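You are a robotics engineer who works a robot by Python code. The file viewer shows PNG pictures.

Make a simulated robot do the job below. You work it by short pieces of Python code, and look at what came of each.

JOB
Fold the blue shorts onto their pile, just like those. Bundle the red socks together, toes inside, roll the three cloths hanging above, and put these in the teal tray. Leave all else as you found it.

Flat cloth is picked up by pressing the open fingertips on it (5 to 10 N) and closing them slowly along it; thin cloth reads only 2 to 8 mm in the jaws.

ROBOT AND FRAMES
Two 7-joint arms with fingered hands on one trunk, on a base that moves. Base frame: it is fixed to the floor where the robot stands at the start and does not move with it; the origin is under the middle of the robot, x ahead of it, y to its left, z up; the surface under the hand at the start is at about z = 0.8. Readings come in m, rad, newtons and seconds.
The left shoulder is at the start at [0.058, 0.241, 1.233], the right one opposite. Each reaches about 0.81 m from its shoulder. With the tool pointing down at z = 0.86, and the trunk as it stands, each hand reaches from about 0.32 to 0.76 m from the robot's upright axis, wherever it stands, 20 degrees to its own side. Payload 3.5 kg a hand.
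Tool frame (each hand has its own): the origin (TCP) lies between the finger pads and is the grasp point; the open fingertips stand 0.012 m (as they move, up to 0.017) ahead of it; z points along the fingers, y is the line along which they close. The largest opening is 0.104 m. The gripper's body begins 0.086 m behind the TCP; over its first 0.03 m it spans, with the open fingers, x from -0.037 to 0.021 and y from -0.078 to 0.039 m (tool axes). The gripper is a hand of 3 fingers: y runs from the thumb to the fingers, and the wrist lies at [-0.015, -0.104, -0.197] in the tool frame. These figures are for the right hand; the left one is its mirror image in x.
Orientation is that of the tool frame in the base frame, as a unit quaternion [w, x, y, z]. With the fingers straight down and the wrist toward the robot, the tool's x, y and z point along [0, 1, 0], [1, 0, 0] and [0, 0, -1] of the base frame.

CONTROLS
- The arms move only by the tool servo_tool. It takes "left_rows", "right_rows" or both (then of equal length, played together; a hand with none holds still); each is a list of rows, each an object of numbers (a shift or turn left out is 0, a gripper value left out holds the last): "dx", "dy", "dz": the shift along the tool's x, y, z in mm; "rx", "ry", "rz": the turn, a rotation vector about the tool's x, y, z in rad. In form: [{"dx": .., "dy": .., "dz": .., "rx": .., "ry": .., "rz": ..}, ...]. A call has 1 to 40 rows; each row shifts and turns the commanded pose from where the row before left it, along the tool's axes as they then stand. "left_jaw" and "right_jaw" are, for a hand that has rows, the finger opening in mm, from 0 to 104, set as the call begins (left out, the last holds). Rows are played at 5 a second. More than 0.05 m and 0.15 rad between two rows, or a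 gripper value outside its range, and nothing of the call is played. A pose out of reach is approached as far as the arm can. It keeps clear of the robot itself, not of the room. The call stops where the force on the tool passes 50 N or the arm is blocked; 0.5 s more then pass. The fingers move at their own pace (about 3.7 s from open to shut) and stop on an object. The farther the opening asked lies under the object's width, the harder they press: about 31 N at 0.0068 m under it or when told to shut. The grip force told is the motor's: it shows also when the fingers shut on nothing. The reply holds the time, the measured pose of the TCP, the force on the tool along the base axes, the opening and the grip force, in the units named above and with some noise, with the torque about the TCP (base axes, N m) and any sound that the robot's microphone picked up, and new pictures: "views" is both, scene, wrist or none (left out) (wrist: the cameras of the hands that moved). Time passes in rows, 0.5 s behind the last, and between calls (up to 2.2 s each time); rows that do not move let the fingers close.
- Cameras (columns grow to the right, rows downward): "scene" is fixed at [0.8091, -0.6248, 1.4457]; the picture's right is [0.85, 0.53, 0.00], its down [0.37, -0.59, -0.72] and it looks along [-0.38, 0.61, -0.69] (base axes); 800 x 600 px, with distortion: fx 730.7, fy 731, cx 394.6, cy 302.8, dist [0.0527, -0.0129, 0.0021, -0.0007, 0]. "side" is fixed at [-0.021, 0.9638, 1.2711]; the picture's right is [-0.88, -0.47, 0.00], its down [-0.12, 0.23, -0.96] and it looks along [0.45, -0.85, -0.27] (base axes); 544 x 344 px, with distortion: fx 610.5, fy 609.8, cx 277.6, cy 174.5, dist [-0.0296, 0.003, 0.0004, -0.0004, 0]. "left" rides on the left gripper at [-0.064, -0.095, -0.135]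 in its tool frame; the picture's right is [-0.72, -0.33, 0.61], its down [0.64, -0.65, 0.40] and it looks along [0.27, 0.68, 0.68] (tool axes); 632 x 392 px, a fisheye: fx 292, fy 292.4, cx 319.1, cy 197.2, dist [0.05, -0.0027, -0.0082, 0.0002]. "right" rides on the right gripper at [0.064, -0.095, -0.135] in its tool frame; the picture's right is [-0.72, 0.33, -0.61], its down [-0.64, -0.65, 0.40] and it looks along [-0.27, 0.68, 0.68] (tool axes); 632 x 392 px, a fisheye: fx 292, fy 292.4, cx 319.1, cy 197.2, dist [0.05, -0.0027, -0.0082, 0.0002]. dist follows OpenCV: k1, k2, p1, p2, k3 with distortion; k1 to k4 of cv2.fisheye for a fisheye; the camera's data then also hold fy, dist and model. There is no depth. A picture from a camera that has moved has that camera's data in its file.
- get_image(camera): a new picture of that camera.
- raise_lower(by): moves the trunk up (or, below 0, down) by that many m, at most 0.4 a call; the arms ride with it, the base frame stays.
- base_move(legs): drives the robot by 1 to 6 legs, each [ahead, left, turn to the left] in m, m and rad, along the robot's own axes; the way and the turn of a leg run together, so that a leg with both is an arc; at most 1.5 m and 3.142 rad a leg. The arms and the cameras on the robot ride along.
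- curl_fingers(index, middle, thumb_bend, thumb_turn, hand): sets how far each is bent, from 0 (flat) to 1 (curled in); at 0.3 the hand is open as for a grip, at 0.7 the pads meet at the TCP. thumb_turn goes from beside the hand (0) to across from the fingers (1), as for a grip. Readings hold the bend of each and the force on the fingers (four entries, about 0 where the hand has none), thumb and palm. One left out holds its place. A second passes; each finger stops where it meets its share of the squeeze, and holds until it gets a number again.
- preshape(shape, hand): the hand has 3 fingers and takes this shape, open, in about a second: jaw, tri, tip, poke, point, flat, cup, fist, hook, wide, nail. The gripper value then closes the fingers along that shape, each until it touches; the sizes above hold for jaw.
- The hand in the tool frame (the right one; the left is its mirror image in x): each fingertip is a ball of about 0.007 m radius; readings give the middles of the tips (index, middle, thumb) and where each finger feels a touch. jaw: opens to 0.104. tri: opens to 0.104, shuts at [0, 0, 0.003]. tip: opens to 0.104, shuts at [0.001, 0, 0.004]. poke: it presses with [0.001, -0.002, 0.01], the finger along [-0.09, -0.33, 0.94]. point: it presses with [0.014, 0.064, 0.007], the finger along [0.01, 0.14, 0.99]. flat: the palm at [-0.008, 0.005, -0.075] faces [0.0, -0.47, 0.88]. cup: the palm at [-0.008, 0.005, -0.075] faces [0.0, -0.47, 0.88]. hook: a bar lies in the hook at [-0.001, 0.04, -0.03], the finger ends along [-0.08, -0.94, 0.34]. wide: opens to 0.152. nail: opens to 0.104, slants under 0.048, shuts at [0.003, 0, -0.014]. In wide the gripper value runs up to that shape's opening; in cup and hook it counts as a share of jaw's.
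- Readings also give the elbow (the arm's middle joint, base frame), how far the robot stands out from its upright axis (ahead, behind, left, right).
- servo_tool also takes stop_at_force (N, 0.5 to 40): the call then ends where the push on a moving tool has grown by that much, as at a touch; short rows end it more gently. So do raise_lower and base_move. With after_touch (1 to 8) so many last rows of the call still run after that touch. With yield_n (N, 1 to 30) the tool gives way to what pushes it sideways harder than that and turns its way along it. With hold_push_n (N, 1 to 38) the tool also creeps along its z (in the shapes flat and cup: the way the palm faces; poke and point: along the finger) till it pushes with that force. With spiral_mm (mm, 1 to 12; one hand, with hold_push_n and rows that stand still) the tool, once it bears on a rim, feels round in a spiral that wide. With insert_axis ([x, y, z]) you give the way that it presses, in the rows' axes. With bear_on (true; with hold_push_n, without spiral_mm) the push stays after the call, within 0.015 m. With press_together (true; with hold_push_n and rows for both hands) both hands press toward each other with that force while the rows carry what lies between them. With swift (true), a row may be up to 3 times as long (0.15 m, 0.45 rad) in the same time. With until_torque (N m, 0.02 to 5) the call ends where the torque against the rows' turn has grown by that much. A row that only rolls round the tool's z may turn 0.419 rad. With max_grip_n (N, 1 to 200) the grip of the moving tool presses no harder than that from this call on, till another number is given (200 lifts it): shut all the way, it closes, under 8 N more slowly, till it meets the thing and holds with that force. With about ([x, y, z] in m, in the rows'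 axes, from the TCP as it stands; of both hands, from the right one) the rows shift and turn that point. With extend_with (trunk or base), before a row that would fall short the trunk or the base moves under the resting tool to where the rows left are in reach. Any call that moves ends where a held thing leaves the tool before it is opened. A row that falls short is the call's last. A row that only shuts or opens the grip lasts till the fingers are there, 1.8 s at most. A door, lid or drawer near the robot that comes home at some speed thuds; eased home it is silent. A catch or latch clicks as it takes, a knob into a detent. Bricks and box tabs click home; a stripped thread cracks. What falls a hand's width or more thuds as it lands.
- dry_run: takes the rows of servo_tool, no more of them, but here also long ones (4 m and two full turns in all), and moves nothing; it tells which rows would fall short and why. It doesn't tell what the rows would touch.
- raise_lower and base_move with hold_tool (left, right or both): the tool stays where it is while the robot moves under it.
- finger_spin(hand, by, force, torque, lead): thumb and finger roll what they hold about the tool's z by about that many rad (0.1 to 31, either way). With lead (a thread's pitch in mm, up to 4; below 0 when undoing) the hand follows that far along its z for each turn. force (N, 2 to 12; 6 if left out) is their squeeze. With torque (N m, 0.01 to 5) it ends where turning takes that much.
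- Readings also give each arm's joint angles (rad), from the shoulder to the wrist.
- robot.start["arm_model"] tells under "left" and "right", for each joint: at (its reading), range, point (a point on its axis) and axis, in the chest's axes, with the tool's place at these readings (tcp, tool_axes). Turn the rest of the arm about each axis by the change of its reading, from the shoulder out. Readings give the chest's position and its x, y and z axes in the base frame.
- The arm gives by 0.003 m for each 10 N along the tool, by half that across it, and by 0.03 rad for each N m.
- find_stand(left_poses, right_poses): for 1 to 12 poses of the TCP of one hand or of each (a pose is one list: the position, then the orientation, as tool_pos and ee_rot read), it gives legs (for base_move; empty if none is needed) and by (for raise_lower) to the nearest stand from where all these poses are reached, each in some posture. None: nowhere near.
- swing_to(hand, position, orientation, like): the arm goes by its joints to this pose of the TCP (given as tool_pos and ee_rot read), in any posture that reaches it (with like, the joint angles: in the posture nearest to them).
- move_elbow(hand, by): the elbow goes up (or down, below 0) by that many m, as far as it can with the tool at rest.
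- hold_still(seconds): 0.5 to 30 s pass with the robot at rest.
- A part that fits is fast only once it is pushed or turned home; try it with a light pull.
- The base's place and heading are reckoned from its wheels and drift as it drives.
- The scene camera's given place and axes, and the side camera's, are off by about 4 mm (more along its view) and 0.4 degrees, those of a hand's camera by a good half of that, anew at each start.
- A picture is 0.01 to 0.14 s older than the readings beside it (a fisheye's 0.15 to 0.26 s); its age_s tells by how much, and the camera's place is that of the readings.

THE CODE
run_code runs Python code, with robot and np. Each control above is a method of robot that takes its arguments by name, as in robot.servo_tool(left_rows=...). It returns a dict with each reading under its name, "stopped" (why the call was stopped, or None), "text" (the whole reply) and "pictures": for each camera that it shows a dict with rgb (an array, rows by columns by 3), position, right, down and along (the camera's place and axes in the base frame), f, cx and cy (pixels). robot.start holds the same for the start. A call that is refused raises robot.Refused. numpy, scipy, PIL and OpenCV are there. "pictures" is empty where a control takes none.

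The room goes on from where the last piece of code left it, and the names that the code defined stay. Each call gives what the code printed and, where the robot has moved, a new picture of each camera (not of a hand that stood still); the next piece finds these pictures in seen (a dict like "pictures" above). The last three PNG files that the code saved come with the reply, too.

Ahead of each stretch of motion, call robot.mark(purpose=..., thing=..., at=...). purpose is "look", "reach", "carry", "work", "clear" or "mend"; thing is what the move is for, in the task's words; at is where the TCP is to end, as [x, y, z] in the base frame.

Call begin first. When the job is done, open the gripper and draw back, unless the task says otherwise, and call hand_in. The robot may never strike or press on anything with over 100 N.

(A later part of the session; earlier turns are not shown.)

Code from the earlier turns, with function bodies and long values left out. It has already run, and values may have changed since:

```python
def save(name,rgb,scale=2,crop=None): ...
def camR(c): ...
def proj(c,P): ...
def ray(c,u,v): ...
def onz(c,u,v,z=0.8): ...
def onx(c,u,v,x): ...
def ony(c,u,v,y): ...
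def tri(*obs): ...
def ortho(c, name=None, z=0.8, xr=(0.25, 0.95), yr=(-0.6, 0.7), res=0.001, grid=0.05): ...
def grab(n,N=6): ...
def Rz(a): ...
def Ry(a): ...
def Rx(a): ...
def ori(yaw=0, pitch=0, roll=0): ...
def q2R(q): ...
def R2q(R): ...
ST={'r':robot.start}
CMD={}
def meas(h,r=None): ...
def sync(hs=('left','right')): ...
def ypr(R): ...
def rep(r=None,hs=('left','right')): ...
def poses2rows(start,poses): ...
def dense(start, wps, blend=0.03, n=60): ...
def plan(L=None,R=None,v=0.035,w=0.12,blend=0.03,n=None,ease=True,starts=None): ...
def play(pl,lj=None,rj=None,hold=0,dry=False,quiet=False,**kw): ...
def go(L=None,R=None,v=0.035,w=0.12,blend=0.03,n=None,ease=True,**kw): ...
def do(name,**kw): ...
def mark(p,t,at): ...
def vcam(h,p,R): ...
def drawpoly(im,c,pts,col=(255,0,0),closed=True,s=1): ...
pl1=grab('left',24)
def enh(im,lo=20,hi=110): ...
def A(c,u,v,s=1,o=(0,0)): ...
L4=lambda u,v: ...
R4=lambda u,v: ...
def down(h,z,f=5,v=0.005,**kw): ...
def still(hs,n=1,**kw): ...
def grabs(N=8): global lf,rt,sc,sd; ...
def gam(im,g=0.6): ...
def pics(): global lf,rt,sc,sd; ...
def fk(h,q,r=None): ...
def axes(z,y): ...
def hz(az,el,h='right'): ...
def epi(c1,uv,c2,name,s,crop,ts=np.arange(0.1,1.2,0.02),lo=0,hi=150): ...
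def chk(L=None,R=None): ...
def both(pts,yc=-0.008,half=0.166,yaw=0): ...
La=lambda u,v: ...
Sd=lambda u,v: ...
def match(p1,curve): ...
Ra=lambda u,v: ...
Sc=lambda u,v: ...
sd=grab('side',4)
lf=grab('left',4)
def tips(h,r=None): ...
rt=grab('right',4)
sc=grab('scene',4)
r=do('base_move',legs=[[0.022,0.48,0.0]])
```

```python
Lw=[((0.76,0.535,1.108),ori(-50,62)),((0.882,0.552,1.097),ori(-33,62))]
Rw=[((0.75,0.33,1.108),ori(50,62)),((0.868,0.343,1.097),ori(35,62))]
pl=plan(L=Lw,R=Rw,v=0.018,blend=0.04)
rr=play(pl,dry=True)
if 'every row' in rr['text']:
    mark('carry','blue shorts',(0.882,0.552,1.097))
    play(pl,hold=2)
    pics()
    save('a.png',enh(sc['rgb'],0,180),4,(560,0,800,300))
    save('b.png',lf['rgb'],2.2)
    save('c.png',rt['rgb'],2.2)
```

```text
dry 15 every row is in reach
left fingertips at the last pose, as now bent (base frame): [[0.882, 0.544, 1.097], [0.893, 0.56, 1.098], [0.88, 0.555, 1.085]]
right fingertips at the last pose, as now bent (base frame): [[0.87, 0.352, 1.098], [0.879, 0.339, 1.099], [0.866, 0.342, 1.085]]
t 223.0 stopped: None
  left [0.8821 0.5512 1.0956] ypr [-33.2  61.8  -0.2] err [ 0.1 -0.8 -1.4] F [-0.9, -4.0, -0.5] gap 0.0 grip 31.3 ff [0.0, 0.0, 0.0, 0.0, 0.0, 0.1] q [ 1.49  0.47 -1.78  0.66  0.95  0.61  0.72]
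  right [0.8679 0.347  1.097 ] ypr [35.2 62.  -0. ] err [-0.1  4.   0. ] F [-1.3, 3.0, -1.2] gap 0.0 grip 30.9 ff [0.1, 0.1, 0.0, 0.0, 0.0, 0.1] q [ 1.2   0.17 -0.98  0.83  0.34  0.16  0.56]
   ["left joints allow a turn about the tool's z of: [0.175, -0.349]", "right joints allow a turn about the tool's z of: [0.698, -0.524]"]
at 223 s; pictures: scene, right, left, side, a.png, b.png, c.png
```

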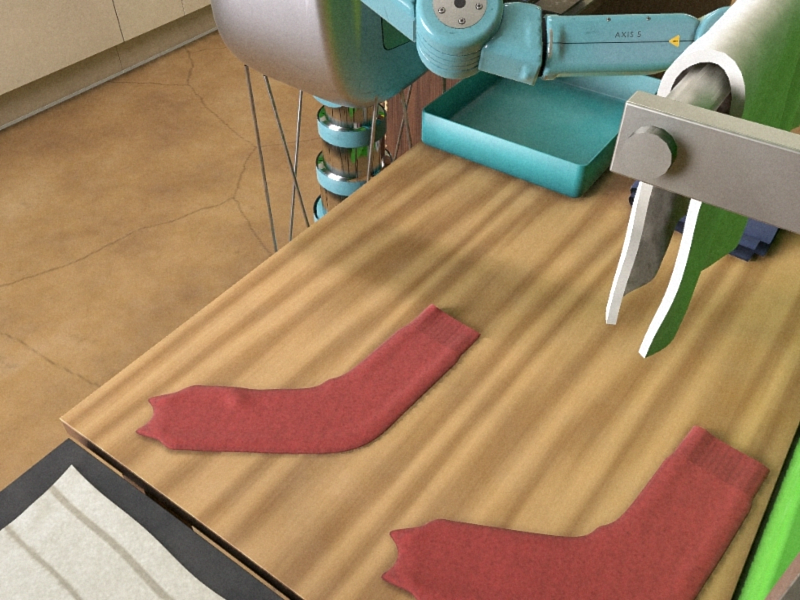

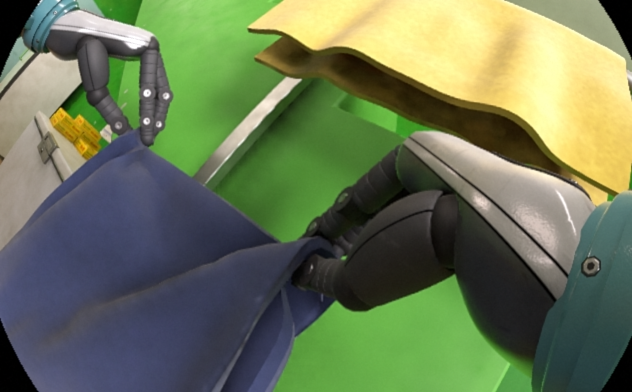

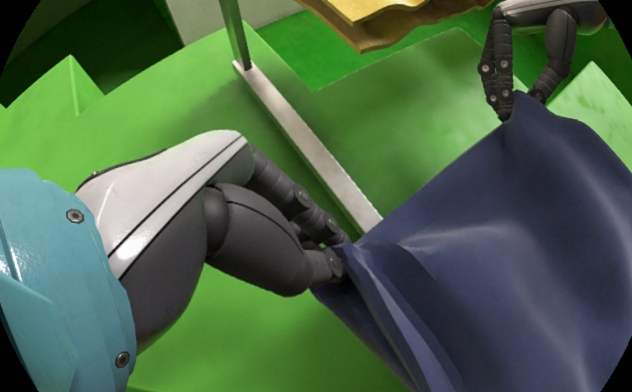

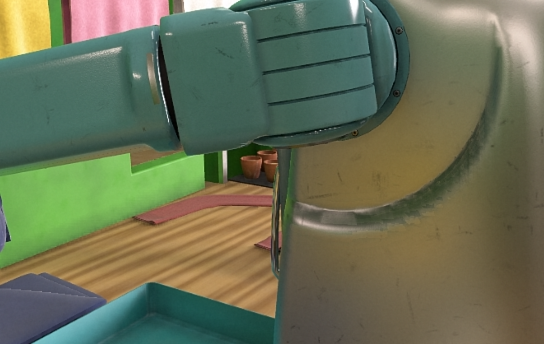

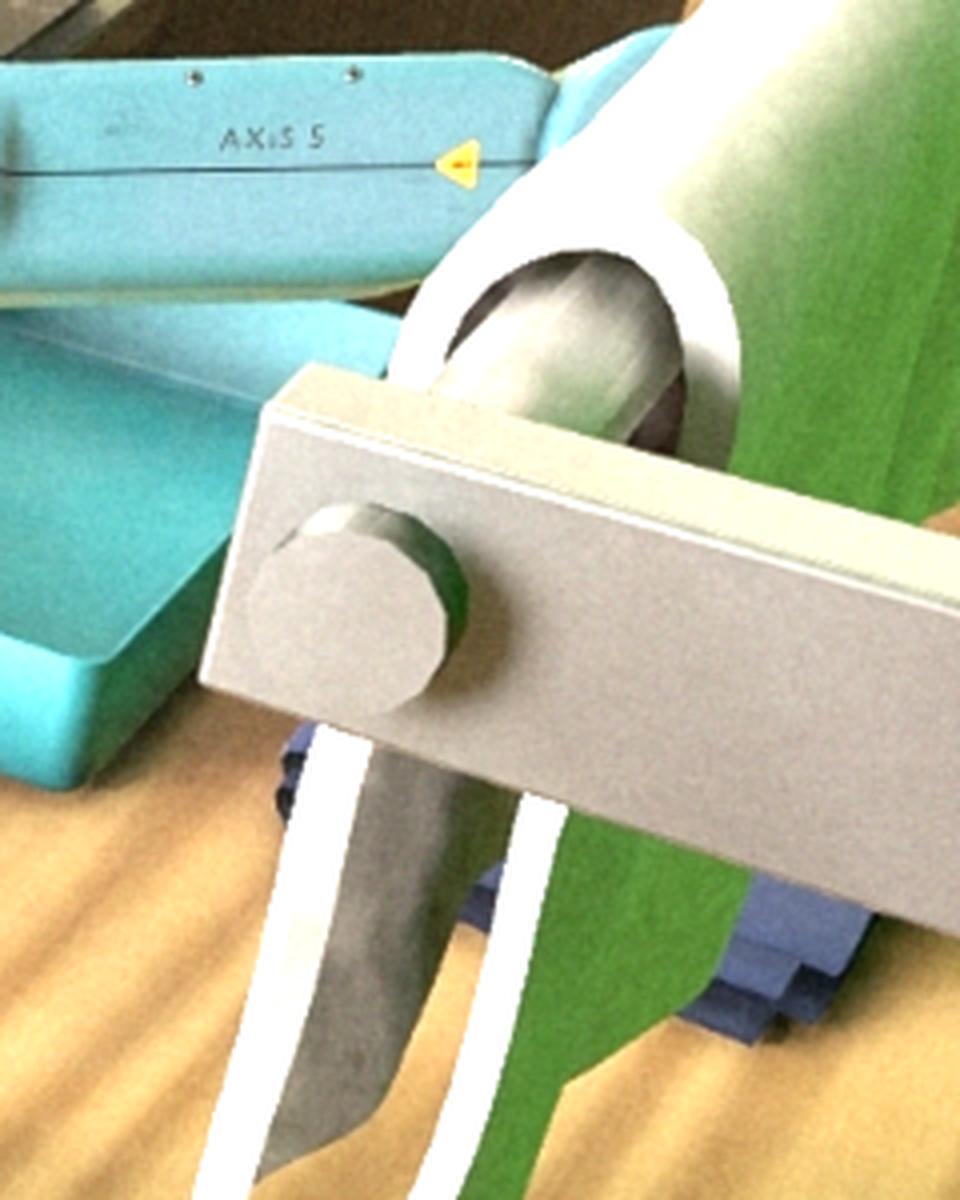

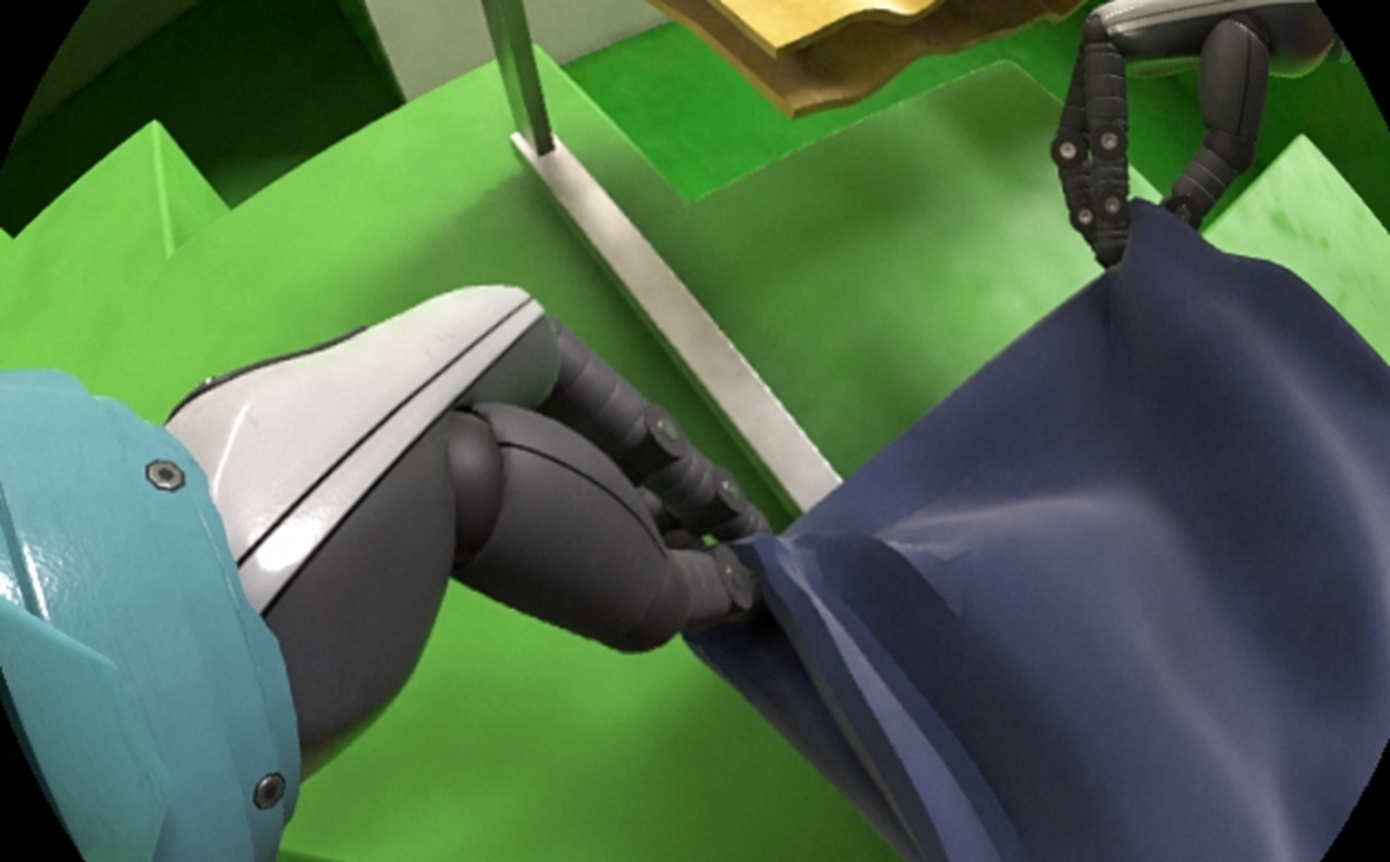

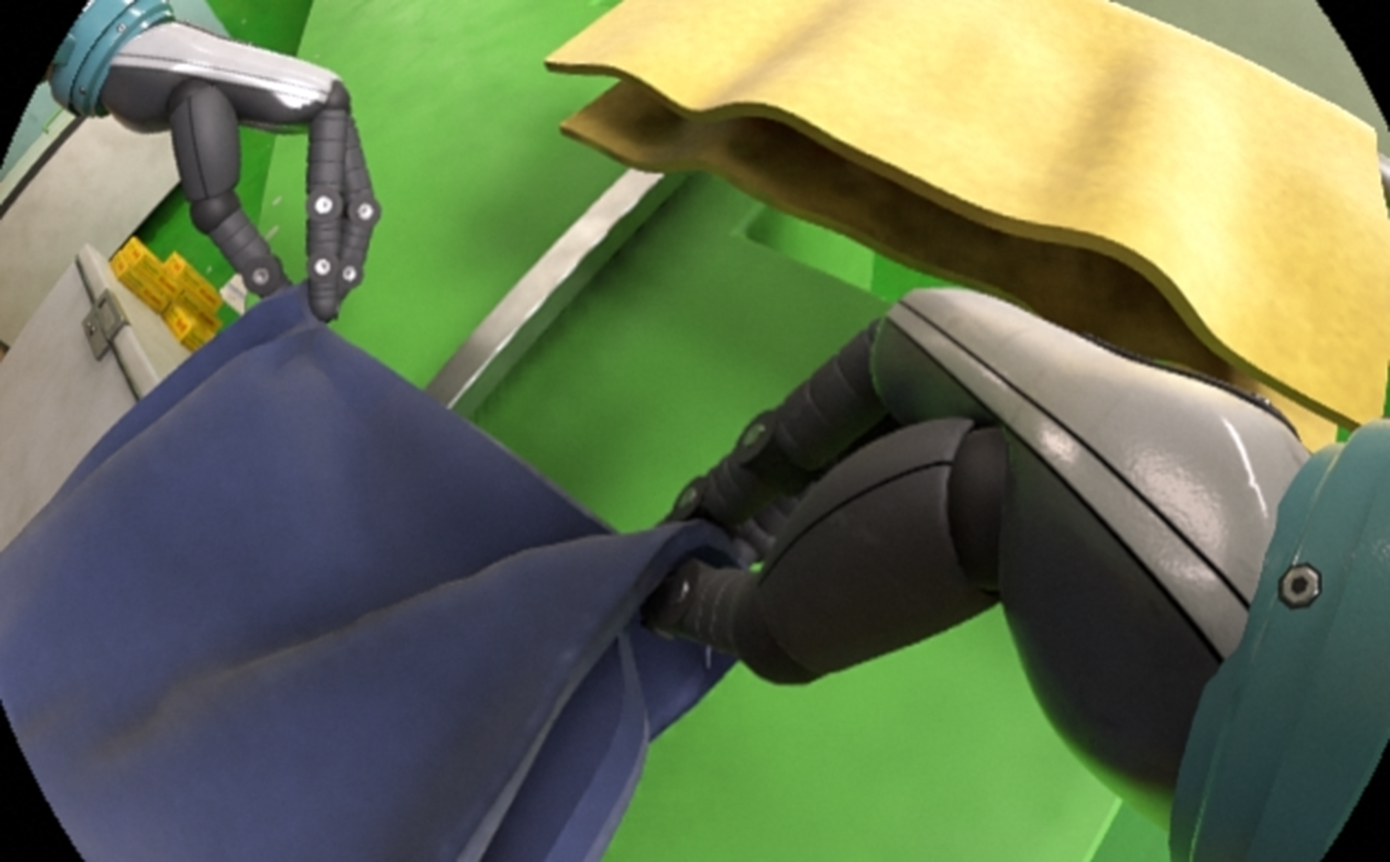

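```python
def pair(x,z,yaw,pt,yl=0.551,w=0.205,dx=0.015):
    return ((x,yl,z),ori(-yaw,pt)),((x-dx,yl-w,z),ori(yaw,pt))
W=[pair(0.882,1.075,34,62),pair(0.862,1.058,40,62),pair(0.82,1.025,48,60),pair(0.75,0.955,58,55),pair(0.715,0.918,62,50)]
pl=plan(L=[w[0] for w in W],R=[w[1] for w in W],v=0.014,blend=0.01)
rr=play(pl,dry=True)
if 'every row' in rr['text']:
    mark('carry','blue shorts',(0.668,0.551,0.862))
    play(pl)
    print(ST['r']['left_elbow'],ST['r']['right_elbow'])
    pics()
    save('a.png',enh(sd['rgb'],0,180),4,(0,140,300,344))
    save('b.png',enh(lf['rgb'],0,200),2.2)
    save('c.png',enh(rt['rgb'],0,200),2.2)
```

```text
dry 19 every row is in reach
left fingertips at the last pose, as now bent (base frame): [[0.711, 0.544, 0.917], [0.729, 0.551, 0.918], [0.714, 0.557, 0.907]]
right fingertips at the last pose, as now bent (base frame): [[0.698, 0.354, 0.918], [0.713, 0.349, 0.919], [0.699, 0.342, 0.908]]
t 229.3 stopped: None
  left [0.7146 0.5523 0.9176] ypr [-62.1  50.   -0.1] err [-0.4  1.3 -0.4] F [1.0, -0.2, 1.4] gap 0.0 grip 31.1 ff [0.0, 0.0, 0.0, 0.0, 0.1, 0.0] q [ 1.32  0.61 -2.06  0.74  0.68  1.1   0.83]
  right [0.7002 0.3467 0.9178] ypr [62.1 49.9  0.1] err [ 0.2  0.7 -0.2] F [0.2, -0.4, -0.4] gap 0.0 grip 31.3 ff [0.0, 0.0, 0.1, 0.1, 0.0, 0.0] q [ 1.07  0.47 -1.44  1.12  0.22  0.48  0.83]
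   ["left joints allow a turn about the tool's z of: [0.175, -0.873]", "right joints allow a turn about the tool's z of: [1.396, -1.047]"]
[0.401, 0.744, 1.131] [0.4, 0.0, 1.076]
at 229 s; pictures: scene, right, left, side, a.png, b.png, c.png
```

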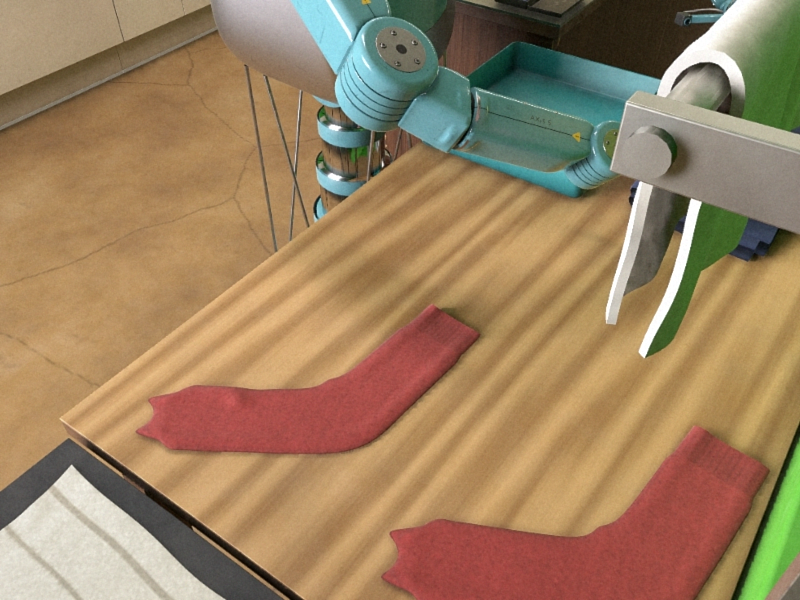

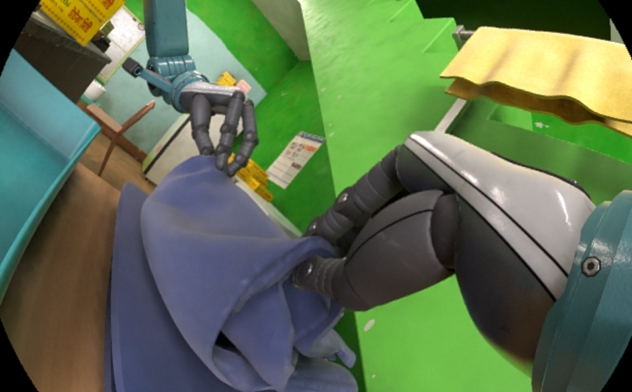

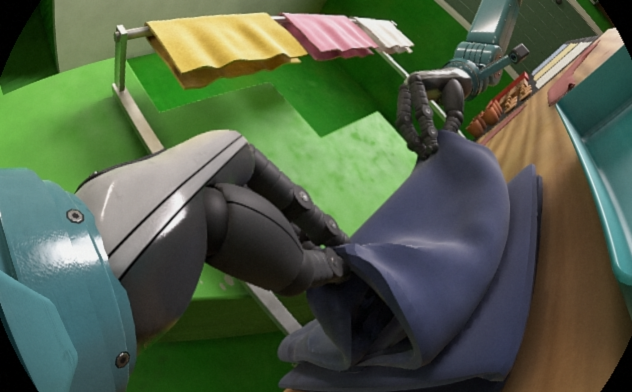

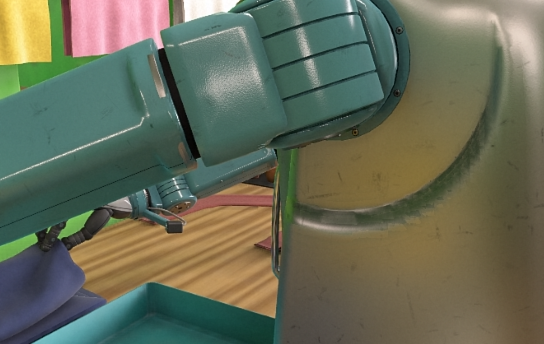

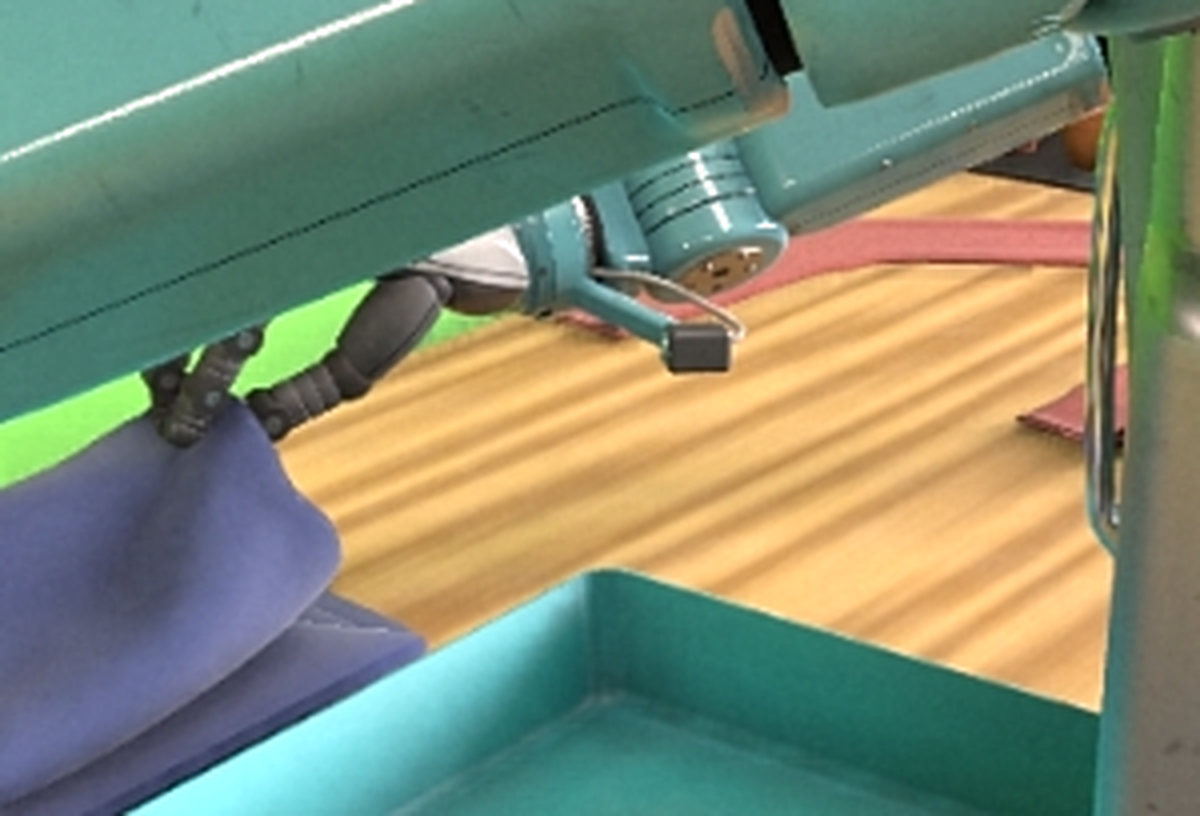

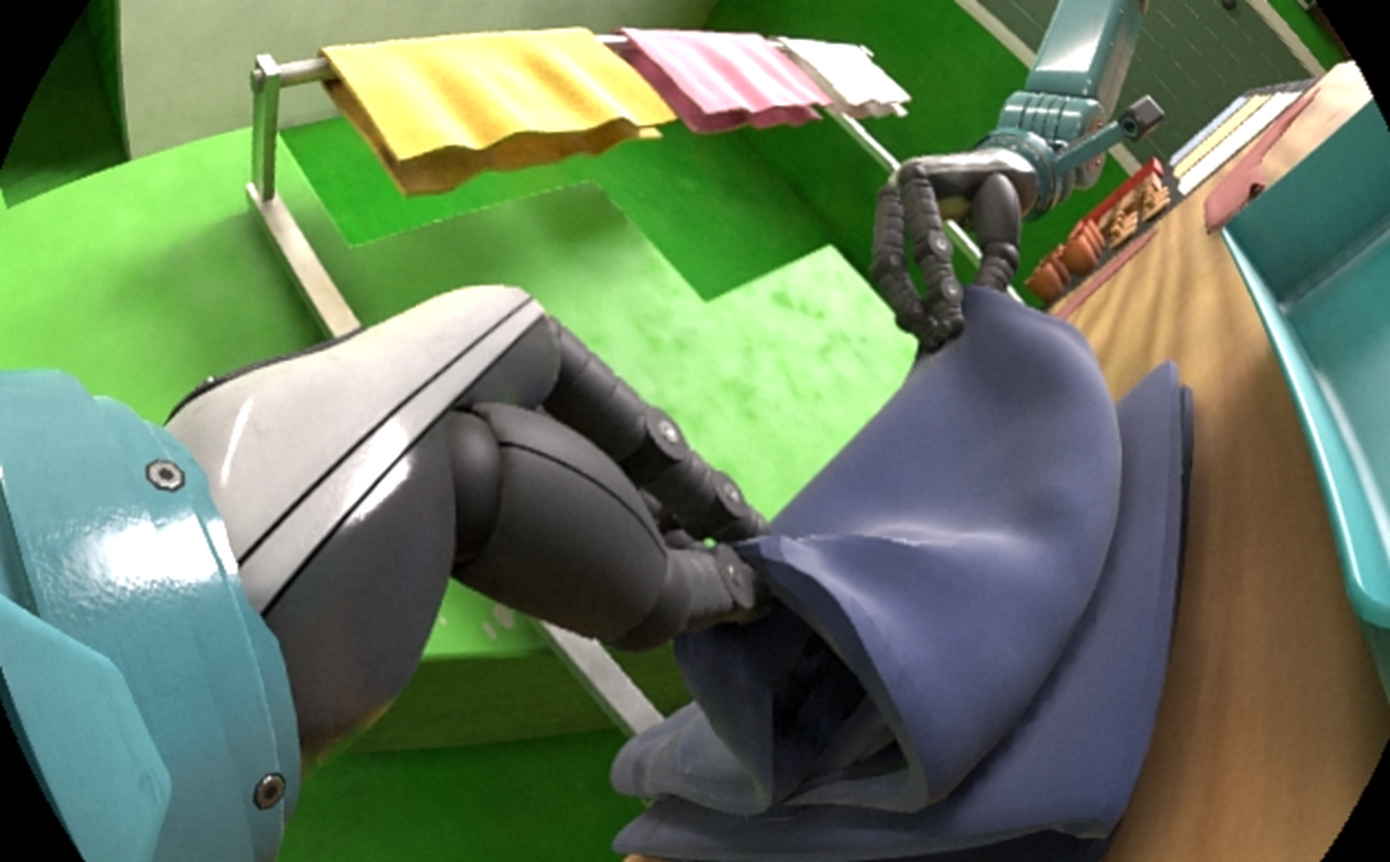

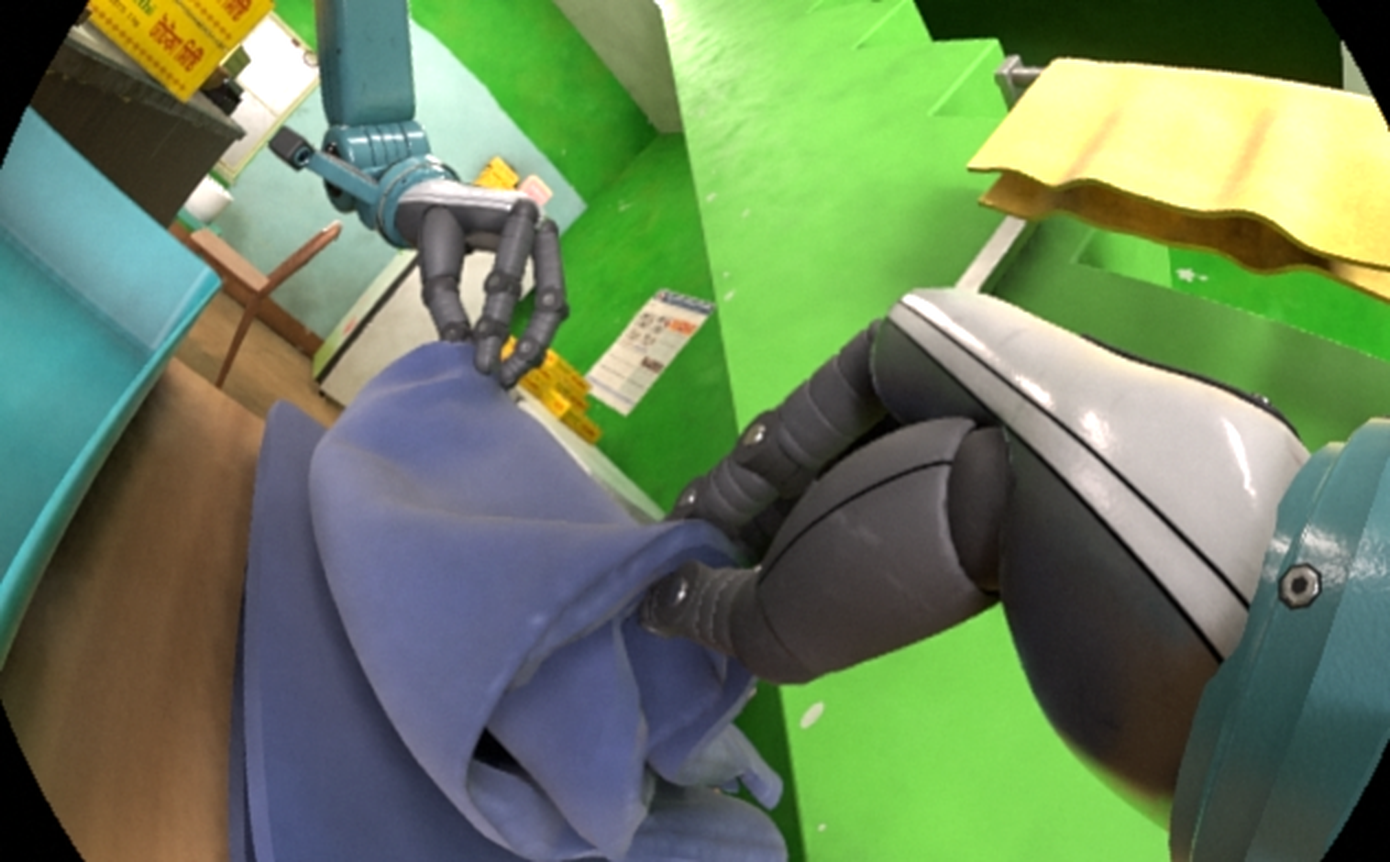

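```python
print(lf['position'],rt['position'])
print('pile near-left',onz(lf,1105/2.2,835/2.2,0.828).round(3),onz(rt,280/2.2,402/2.2,0.828).round(3),tri((lf,1105/2.2,825/2.2),(rt,278/2.2,404/2.2)))
print('pile near-right',onz(lf,1172/2.2,365/2.2,0.828).round(3))
print('pile far-left',onz(lf,615/2.2,845/2.2,0.828).round(3))
print('waist end',onz(lf,613/2.2,780/2.2,0.84).round(3),onz(lf,613/2.2,780/2.2,0.85).round(3),ony(lf,613/2.2,780/2.2,0.57).round(3))
print('legs edge',onz(lf,915/2.2,812/2.2,0.83).round(3),'waist bend',onz(lf,765/2.2,812/2.2,0.835).round(3))
print('right: legs edge',onz(rt,500/2.2,855/2.2,0.83).round(3),'waist corner',onz(rt,775/2.2,805/2.2,0.835).round(3),onz(rt,785/2.2,845/2.2,0.83).round(3))
ortho(lf,'o1.png',z=0.83,xr=(0.58,0.97),yr=(0.28,0.65),res=0.0005,grid=0.05)
```

```text
[0.5816 0.6677 0.9321] [0.5665 0.2317 0.9316]
pile near-left [0.649 0.583 0.828] [0.646 0.576 0.828] (array([0.6481, 0.5797, 0.8264]), [0.002, 0.002])
pile near-right [0.63  0.316 0.828]
pile far-left [0.904 0.57  0.828]
waist end [0.954 0.528 0.84 ] [0.913 0.543 0.85 ] [0.842 0.57  0.868]
legs edge [0.709 0.566 0.83 ] waist bend [0.777 0.562 0.835]
right: legs edge [0.689 0.318 0.83 ] waist corner [0.892 0.351 0.835] [0.875 0.327 0.83 ]
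at 229 s; pictures: o1.png
```

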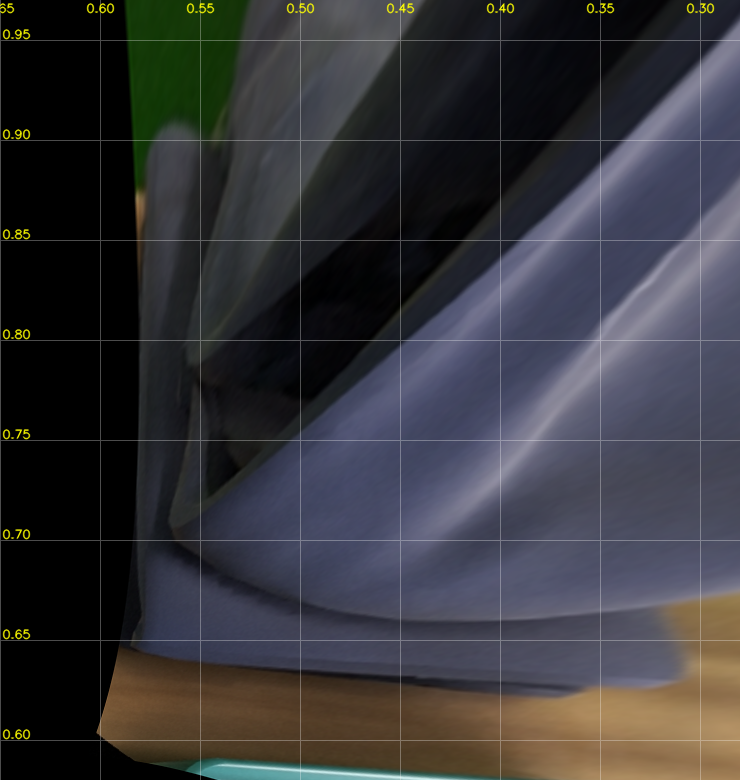

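```python
W=[pair(0.688,0.888,66,47,yl=0.553),pair(0.664,0.864,70,44,yl=0.554,w=0.21)]
pl=plan(L=[w[0] for w in W],R=[w[1] for w in W],v=0.012,blend=0.01)
rr=play(pl,dry=True)
if 'every row' in rr['text']:
    play(pl)
    print(ST['r']['left_elbow'],ST['r']['right_elbow'])
    pics()
    save('a.png',enh(sd['rgb'],0,180),4,(0,140,300,344))
    save('b.png',enh(lf['rgb'],0,200),2.2)
    save('c.png',enh(rt['rgb'],0,200),2.2)
```

```text
dry 8 every row is in reach
left fingertips at the last pose, as now bent (base frame): [[0.659, 0.548, 0.862], [0.677, 0.553, 0.863], [0.664, 0.56, 0.853]]
right fingertips at the last pose, as now bent (base frame): [[0.645, 0.352, 0.864], [0.661, 0.348, 0.864], [0.647, 0.338, 0.853]]
t 231.3 stopped: None
  left [0.6635 0.5544 0.8636] ypr [-70.1  44.1  -0.1] err [-0.5  0.4 -0.4] F [1.2, -0.8, 2.9] gap 0.0 grip 30.5 ff [0.0, 0.0, 0.1, 0.0, 0.0, 0.1] q [ 1.27  0.6  -2.12  0.72  0.57  1.18  0.81]
  right [0.649  0.3452 0.864 ] ypr [69.7 44.  -0. ] err [0.  1.2 0. ] F [0.7, 0.7, 0.0] gap 0.0 grip 31.5 ff [0.0, 0.1, 0.0, 0.1, 0.1, 0.0] q [ 1.06  0.49 -1.57  1.13  0.15  0.55  0.87]
   ["left joints allow a turn about the tool's z of: [0.175, -1.047]", "right joints allow a turn about the tool's z of: [1.92, -1.222]"]
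[0.394, 0.742, 1.116] [0.396, -0.005, 1.072]
at 231 s; pictures: scene, right, left, side, a.png, b.png, c.png
```

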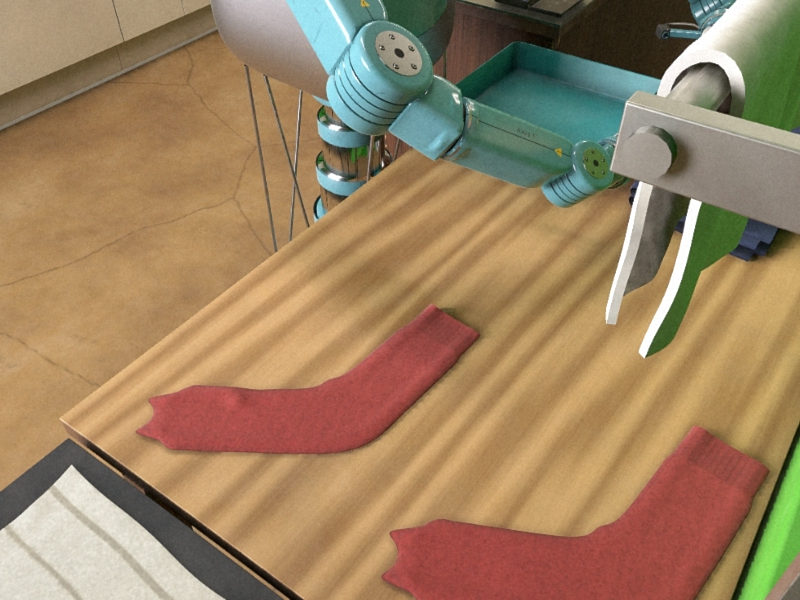

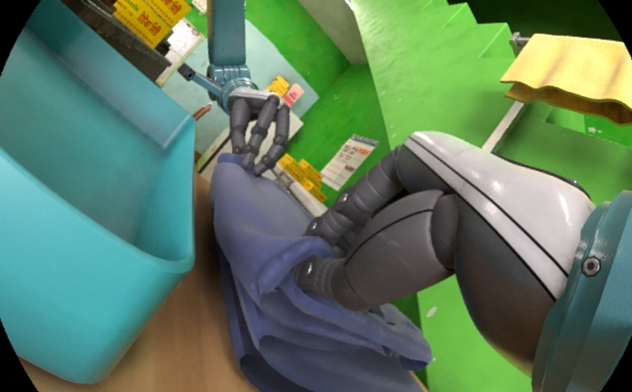

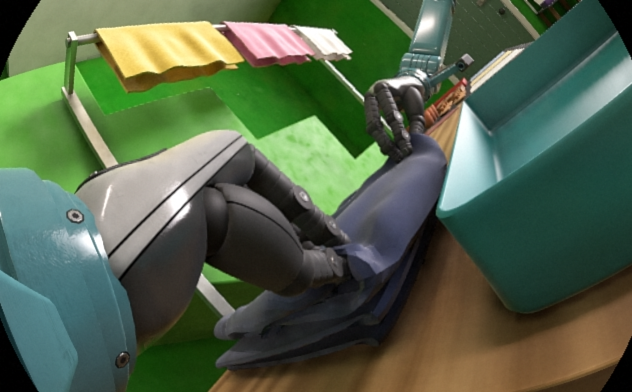

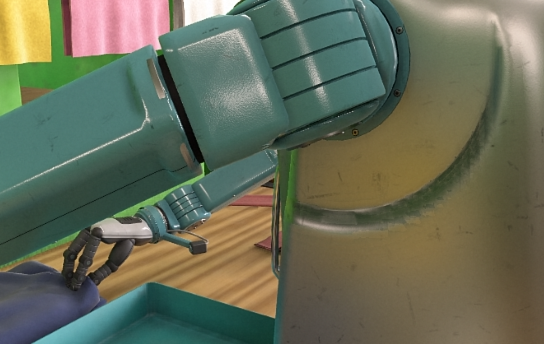

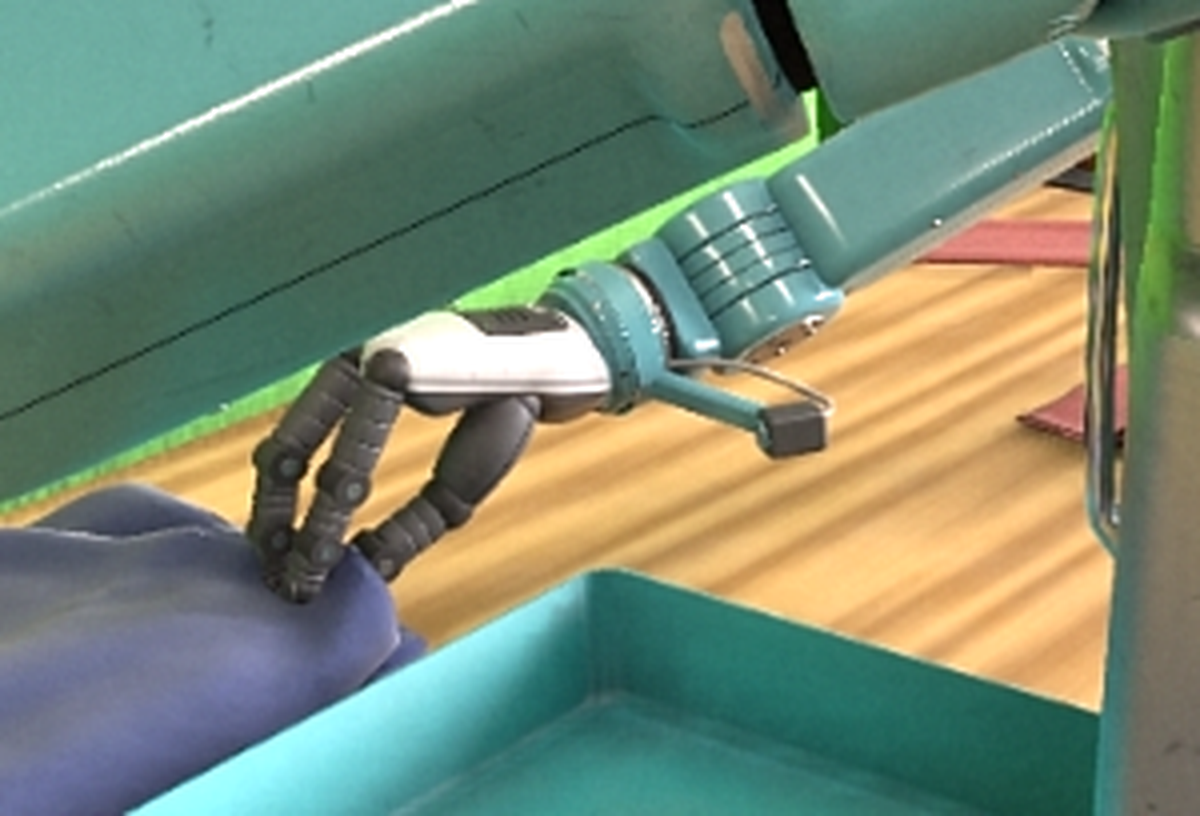

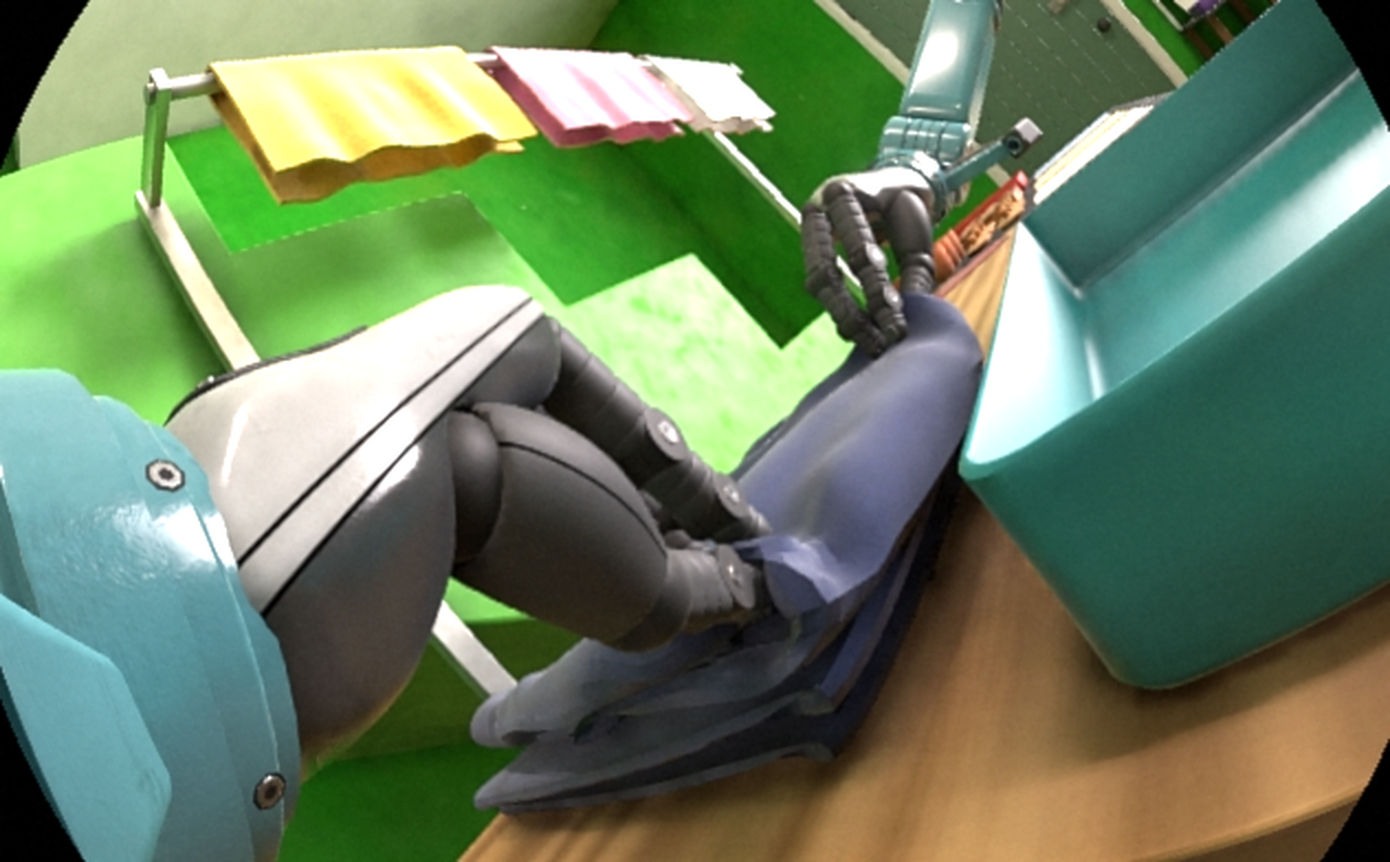

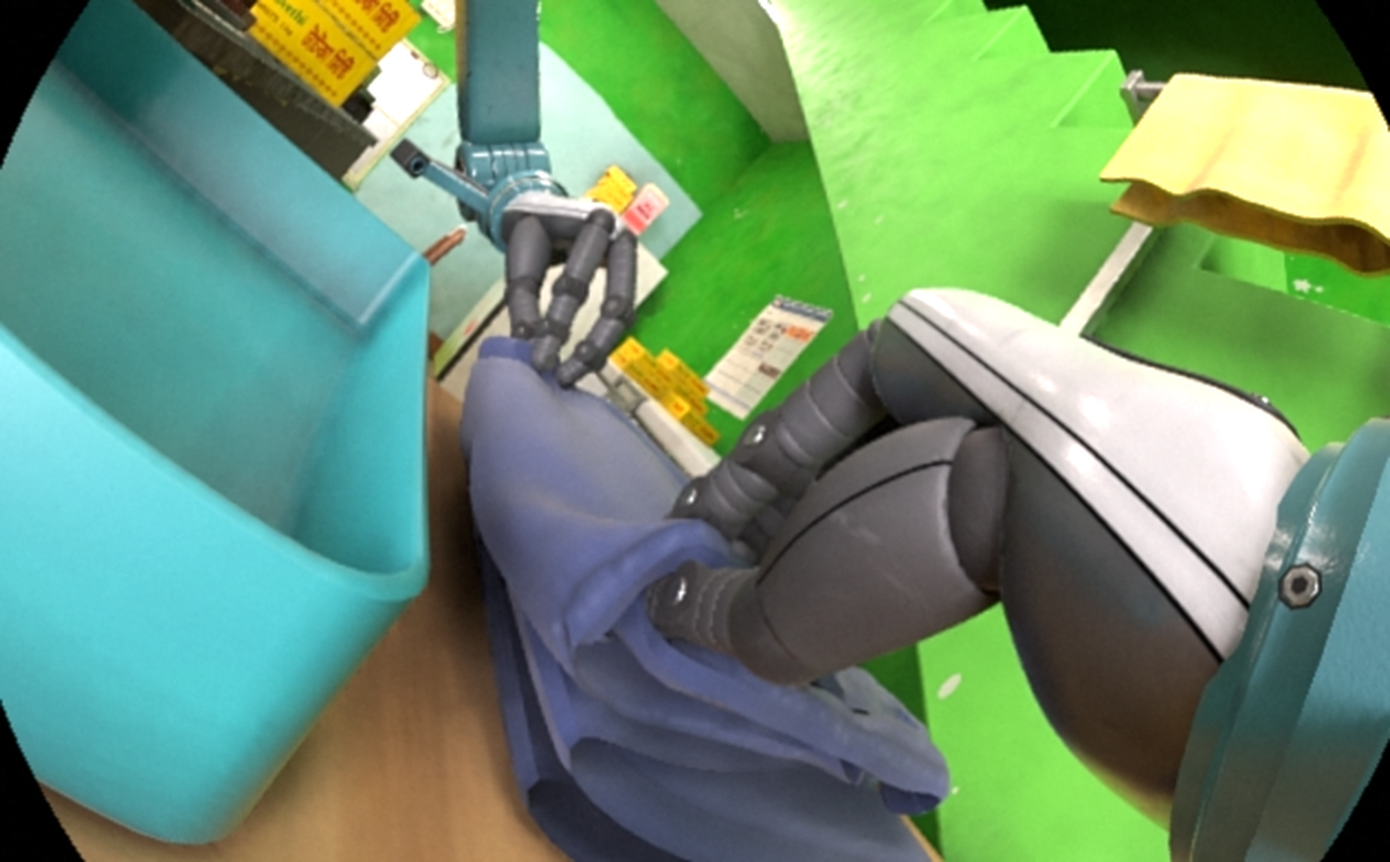

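```python
mark('clear','blue shorts',(0.62,0.56,0.98))
pL,RL=CMD['left'];pR,RR=CMD['right']
go(L=[(pL+[0,0.003,0.003],RL)],R=[(pR+[0,-0.003,0.003],RR)],n=2,ease=False,hold=3,lj=30,rj=30,quiet=True)
Lw=[(pL+[-0.008,0.05,0.01],RL),(pL+[-0.015,0.065,0.05],ori(-60,35)),((0.62,0.57,0.98),ori(-22,3))]
Rw=[(pR+[-0.008,-0.06,0.01],RR),(pR+[-0.015,-0.085,0.05],ori(62,35)),((0.60,0.23,0.975),ori(45,5))]
pl=plan(L=Lw,R=Rw,v=0.025,blend=0.015)
rr=play(pl,dry=True)
if 'every row' in rr['text']:
    play(pl)
    lf=grab('left',3);rt=grab('right',3);sc=grab('scene',1);sd=grab('side',1)
    save('b.png',enh(lf['rgb'],0,170),2.4)
    save('c.png',enh(rt['rgb'],0,190),2.4)
    ortho(lf,'o1.png',z=0.85,xr=(0.55,0.97),yr=(0.25,0.67),res=0.0005,grid=0.05)
```

```text
dry 13 every row is in reach
left fingertips at the last pose, as now bent (base frame): [[0.638, 0.557, 0.977], [0.645, 0.573, 0.977], [0.599, 0.58, 0.975]]
right fingertips at the last pose, as now bent (base frame): [[0.612, 0.251, 0.973], [0.624, 0.239, 0.973], [0.584, 0.215, 0.97]]
t 235.7 stopped: None
  left [0.6201 0.5716 0.9798] ypr [-21.9   3.1   0. ] err [ 0.1  1.6 -0.2] F [0.7, -0.3, -0.7] gap 0.03 grip 0.1 ff [0.0, 0.0, 0.0, 0.0, 0.1, 0.1] q [ 2.2   0.83 -2.47  1.99  0.93 -0.51  1.17]
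  right [0.5997 0.2311 0.9757] ypr [45.1  5.1 -0. ] err [-0.3  1.1  0.7] F [-0.1, 0.1, -0.2] gap 0.0318 grip 0.1 ff [0.0, 0.0, 0.0, 0.0, 0.1, 0.0] q [ 2.24  0.55 -2.58  1.98  0.66 -0.22  1.4 ]
   ["left joints allow a turn about the tool's z of: [0.175, -2.618]", "right joints allow a turn about the tool's z of: [2.618, 0.0]"]
at 236 s; pictures: scene, right, left, side, b.png, c.png, o1.png
```

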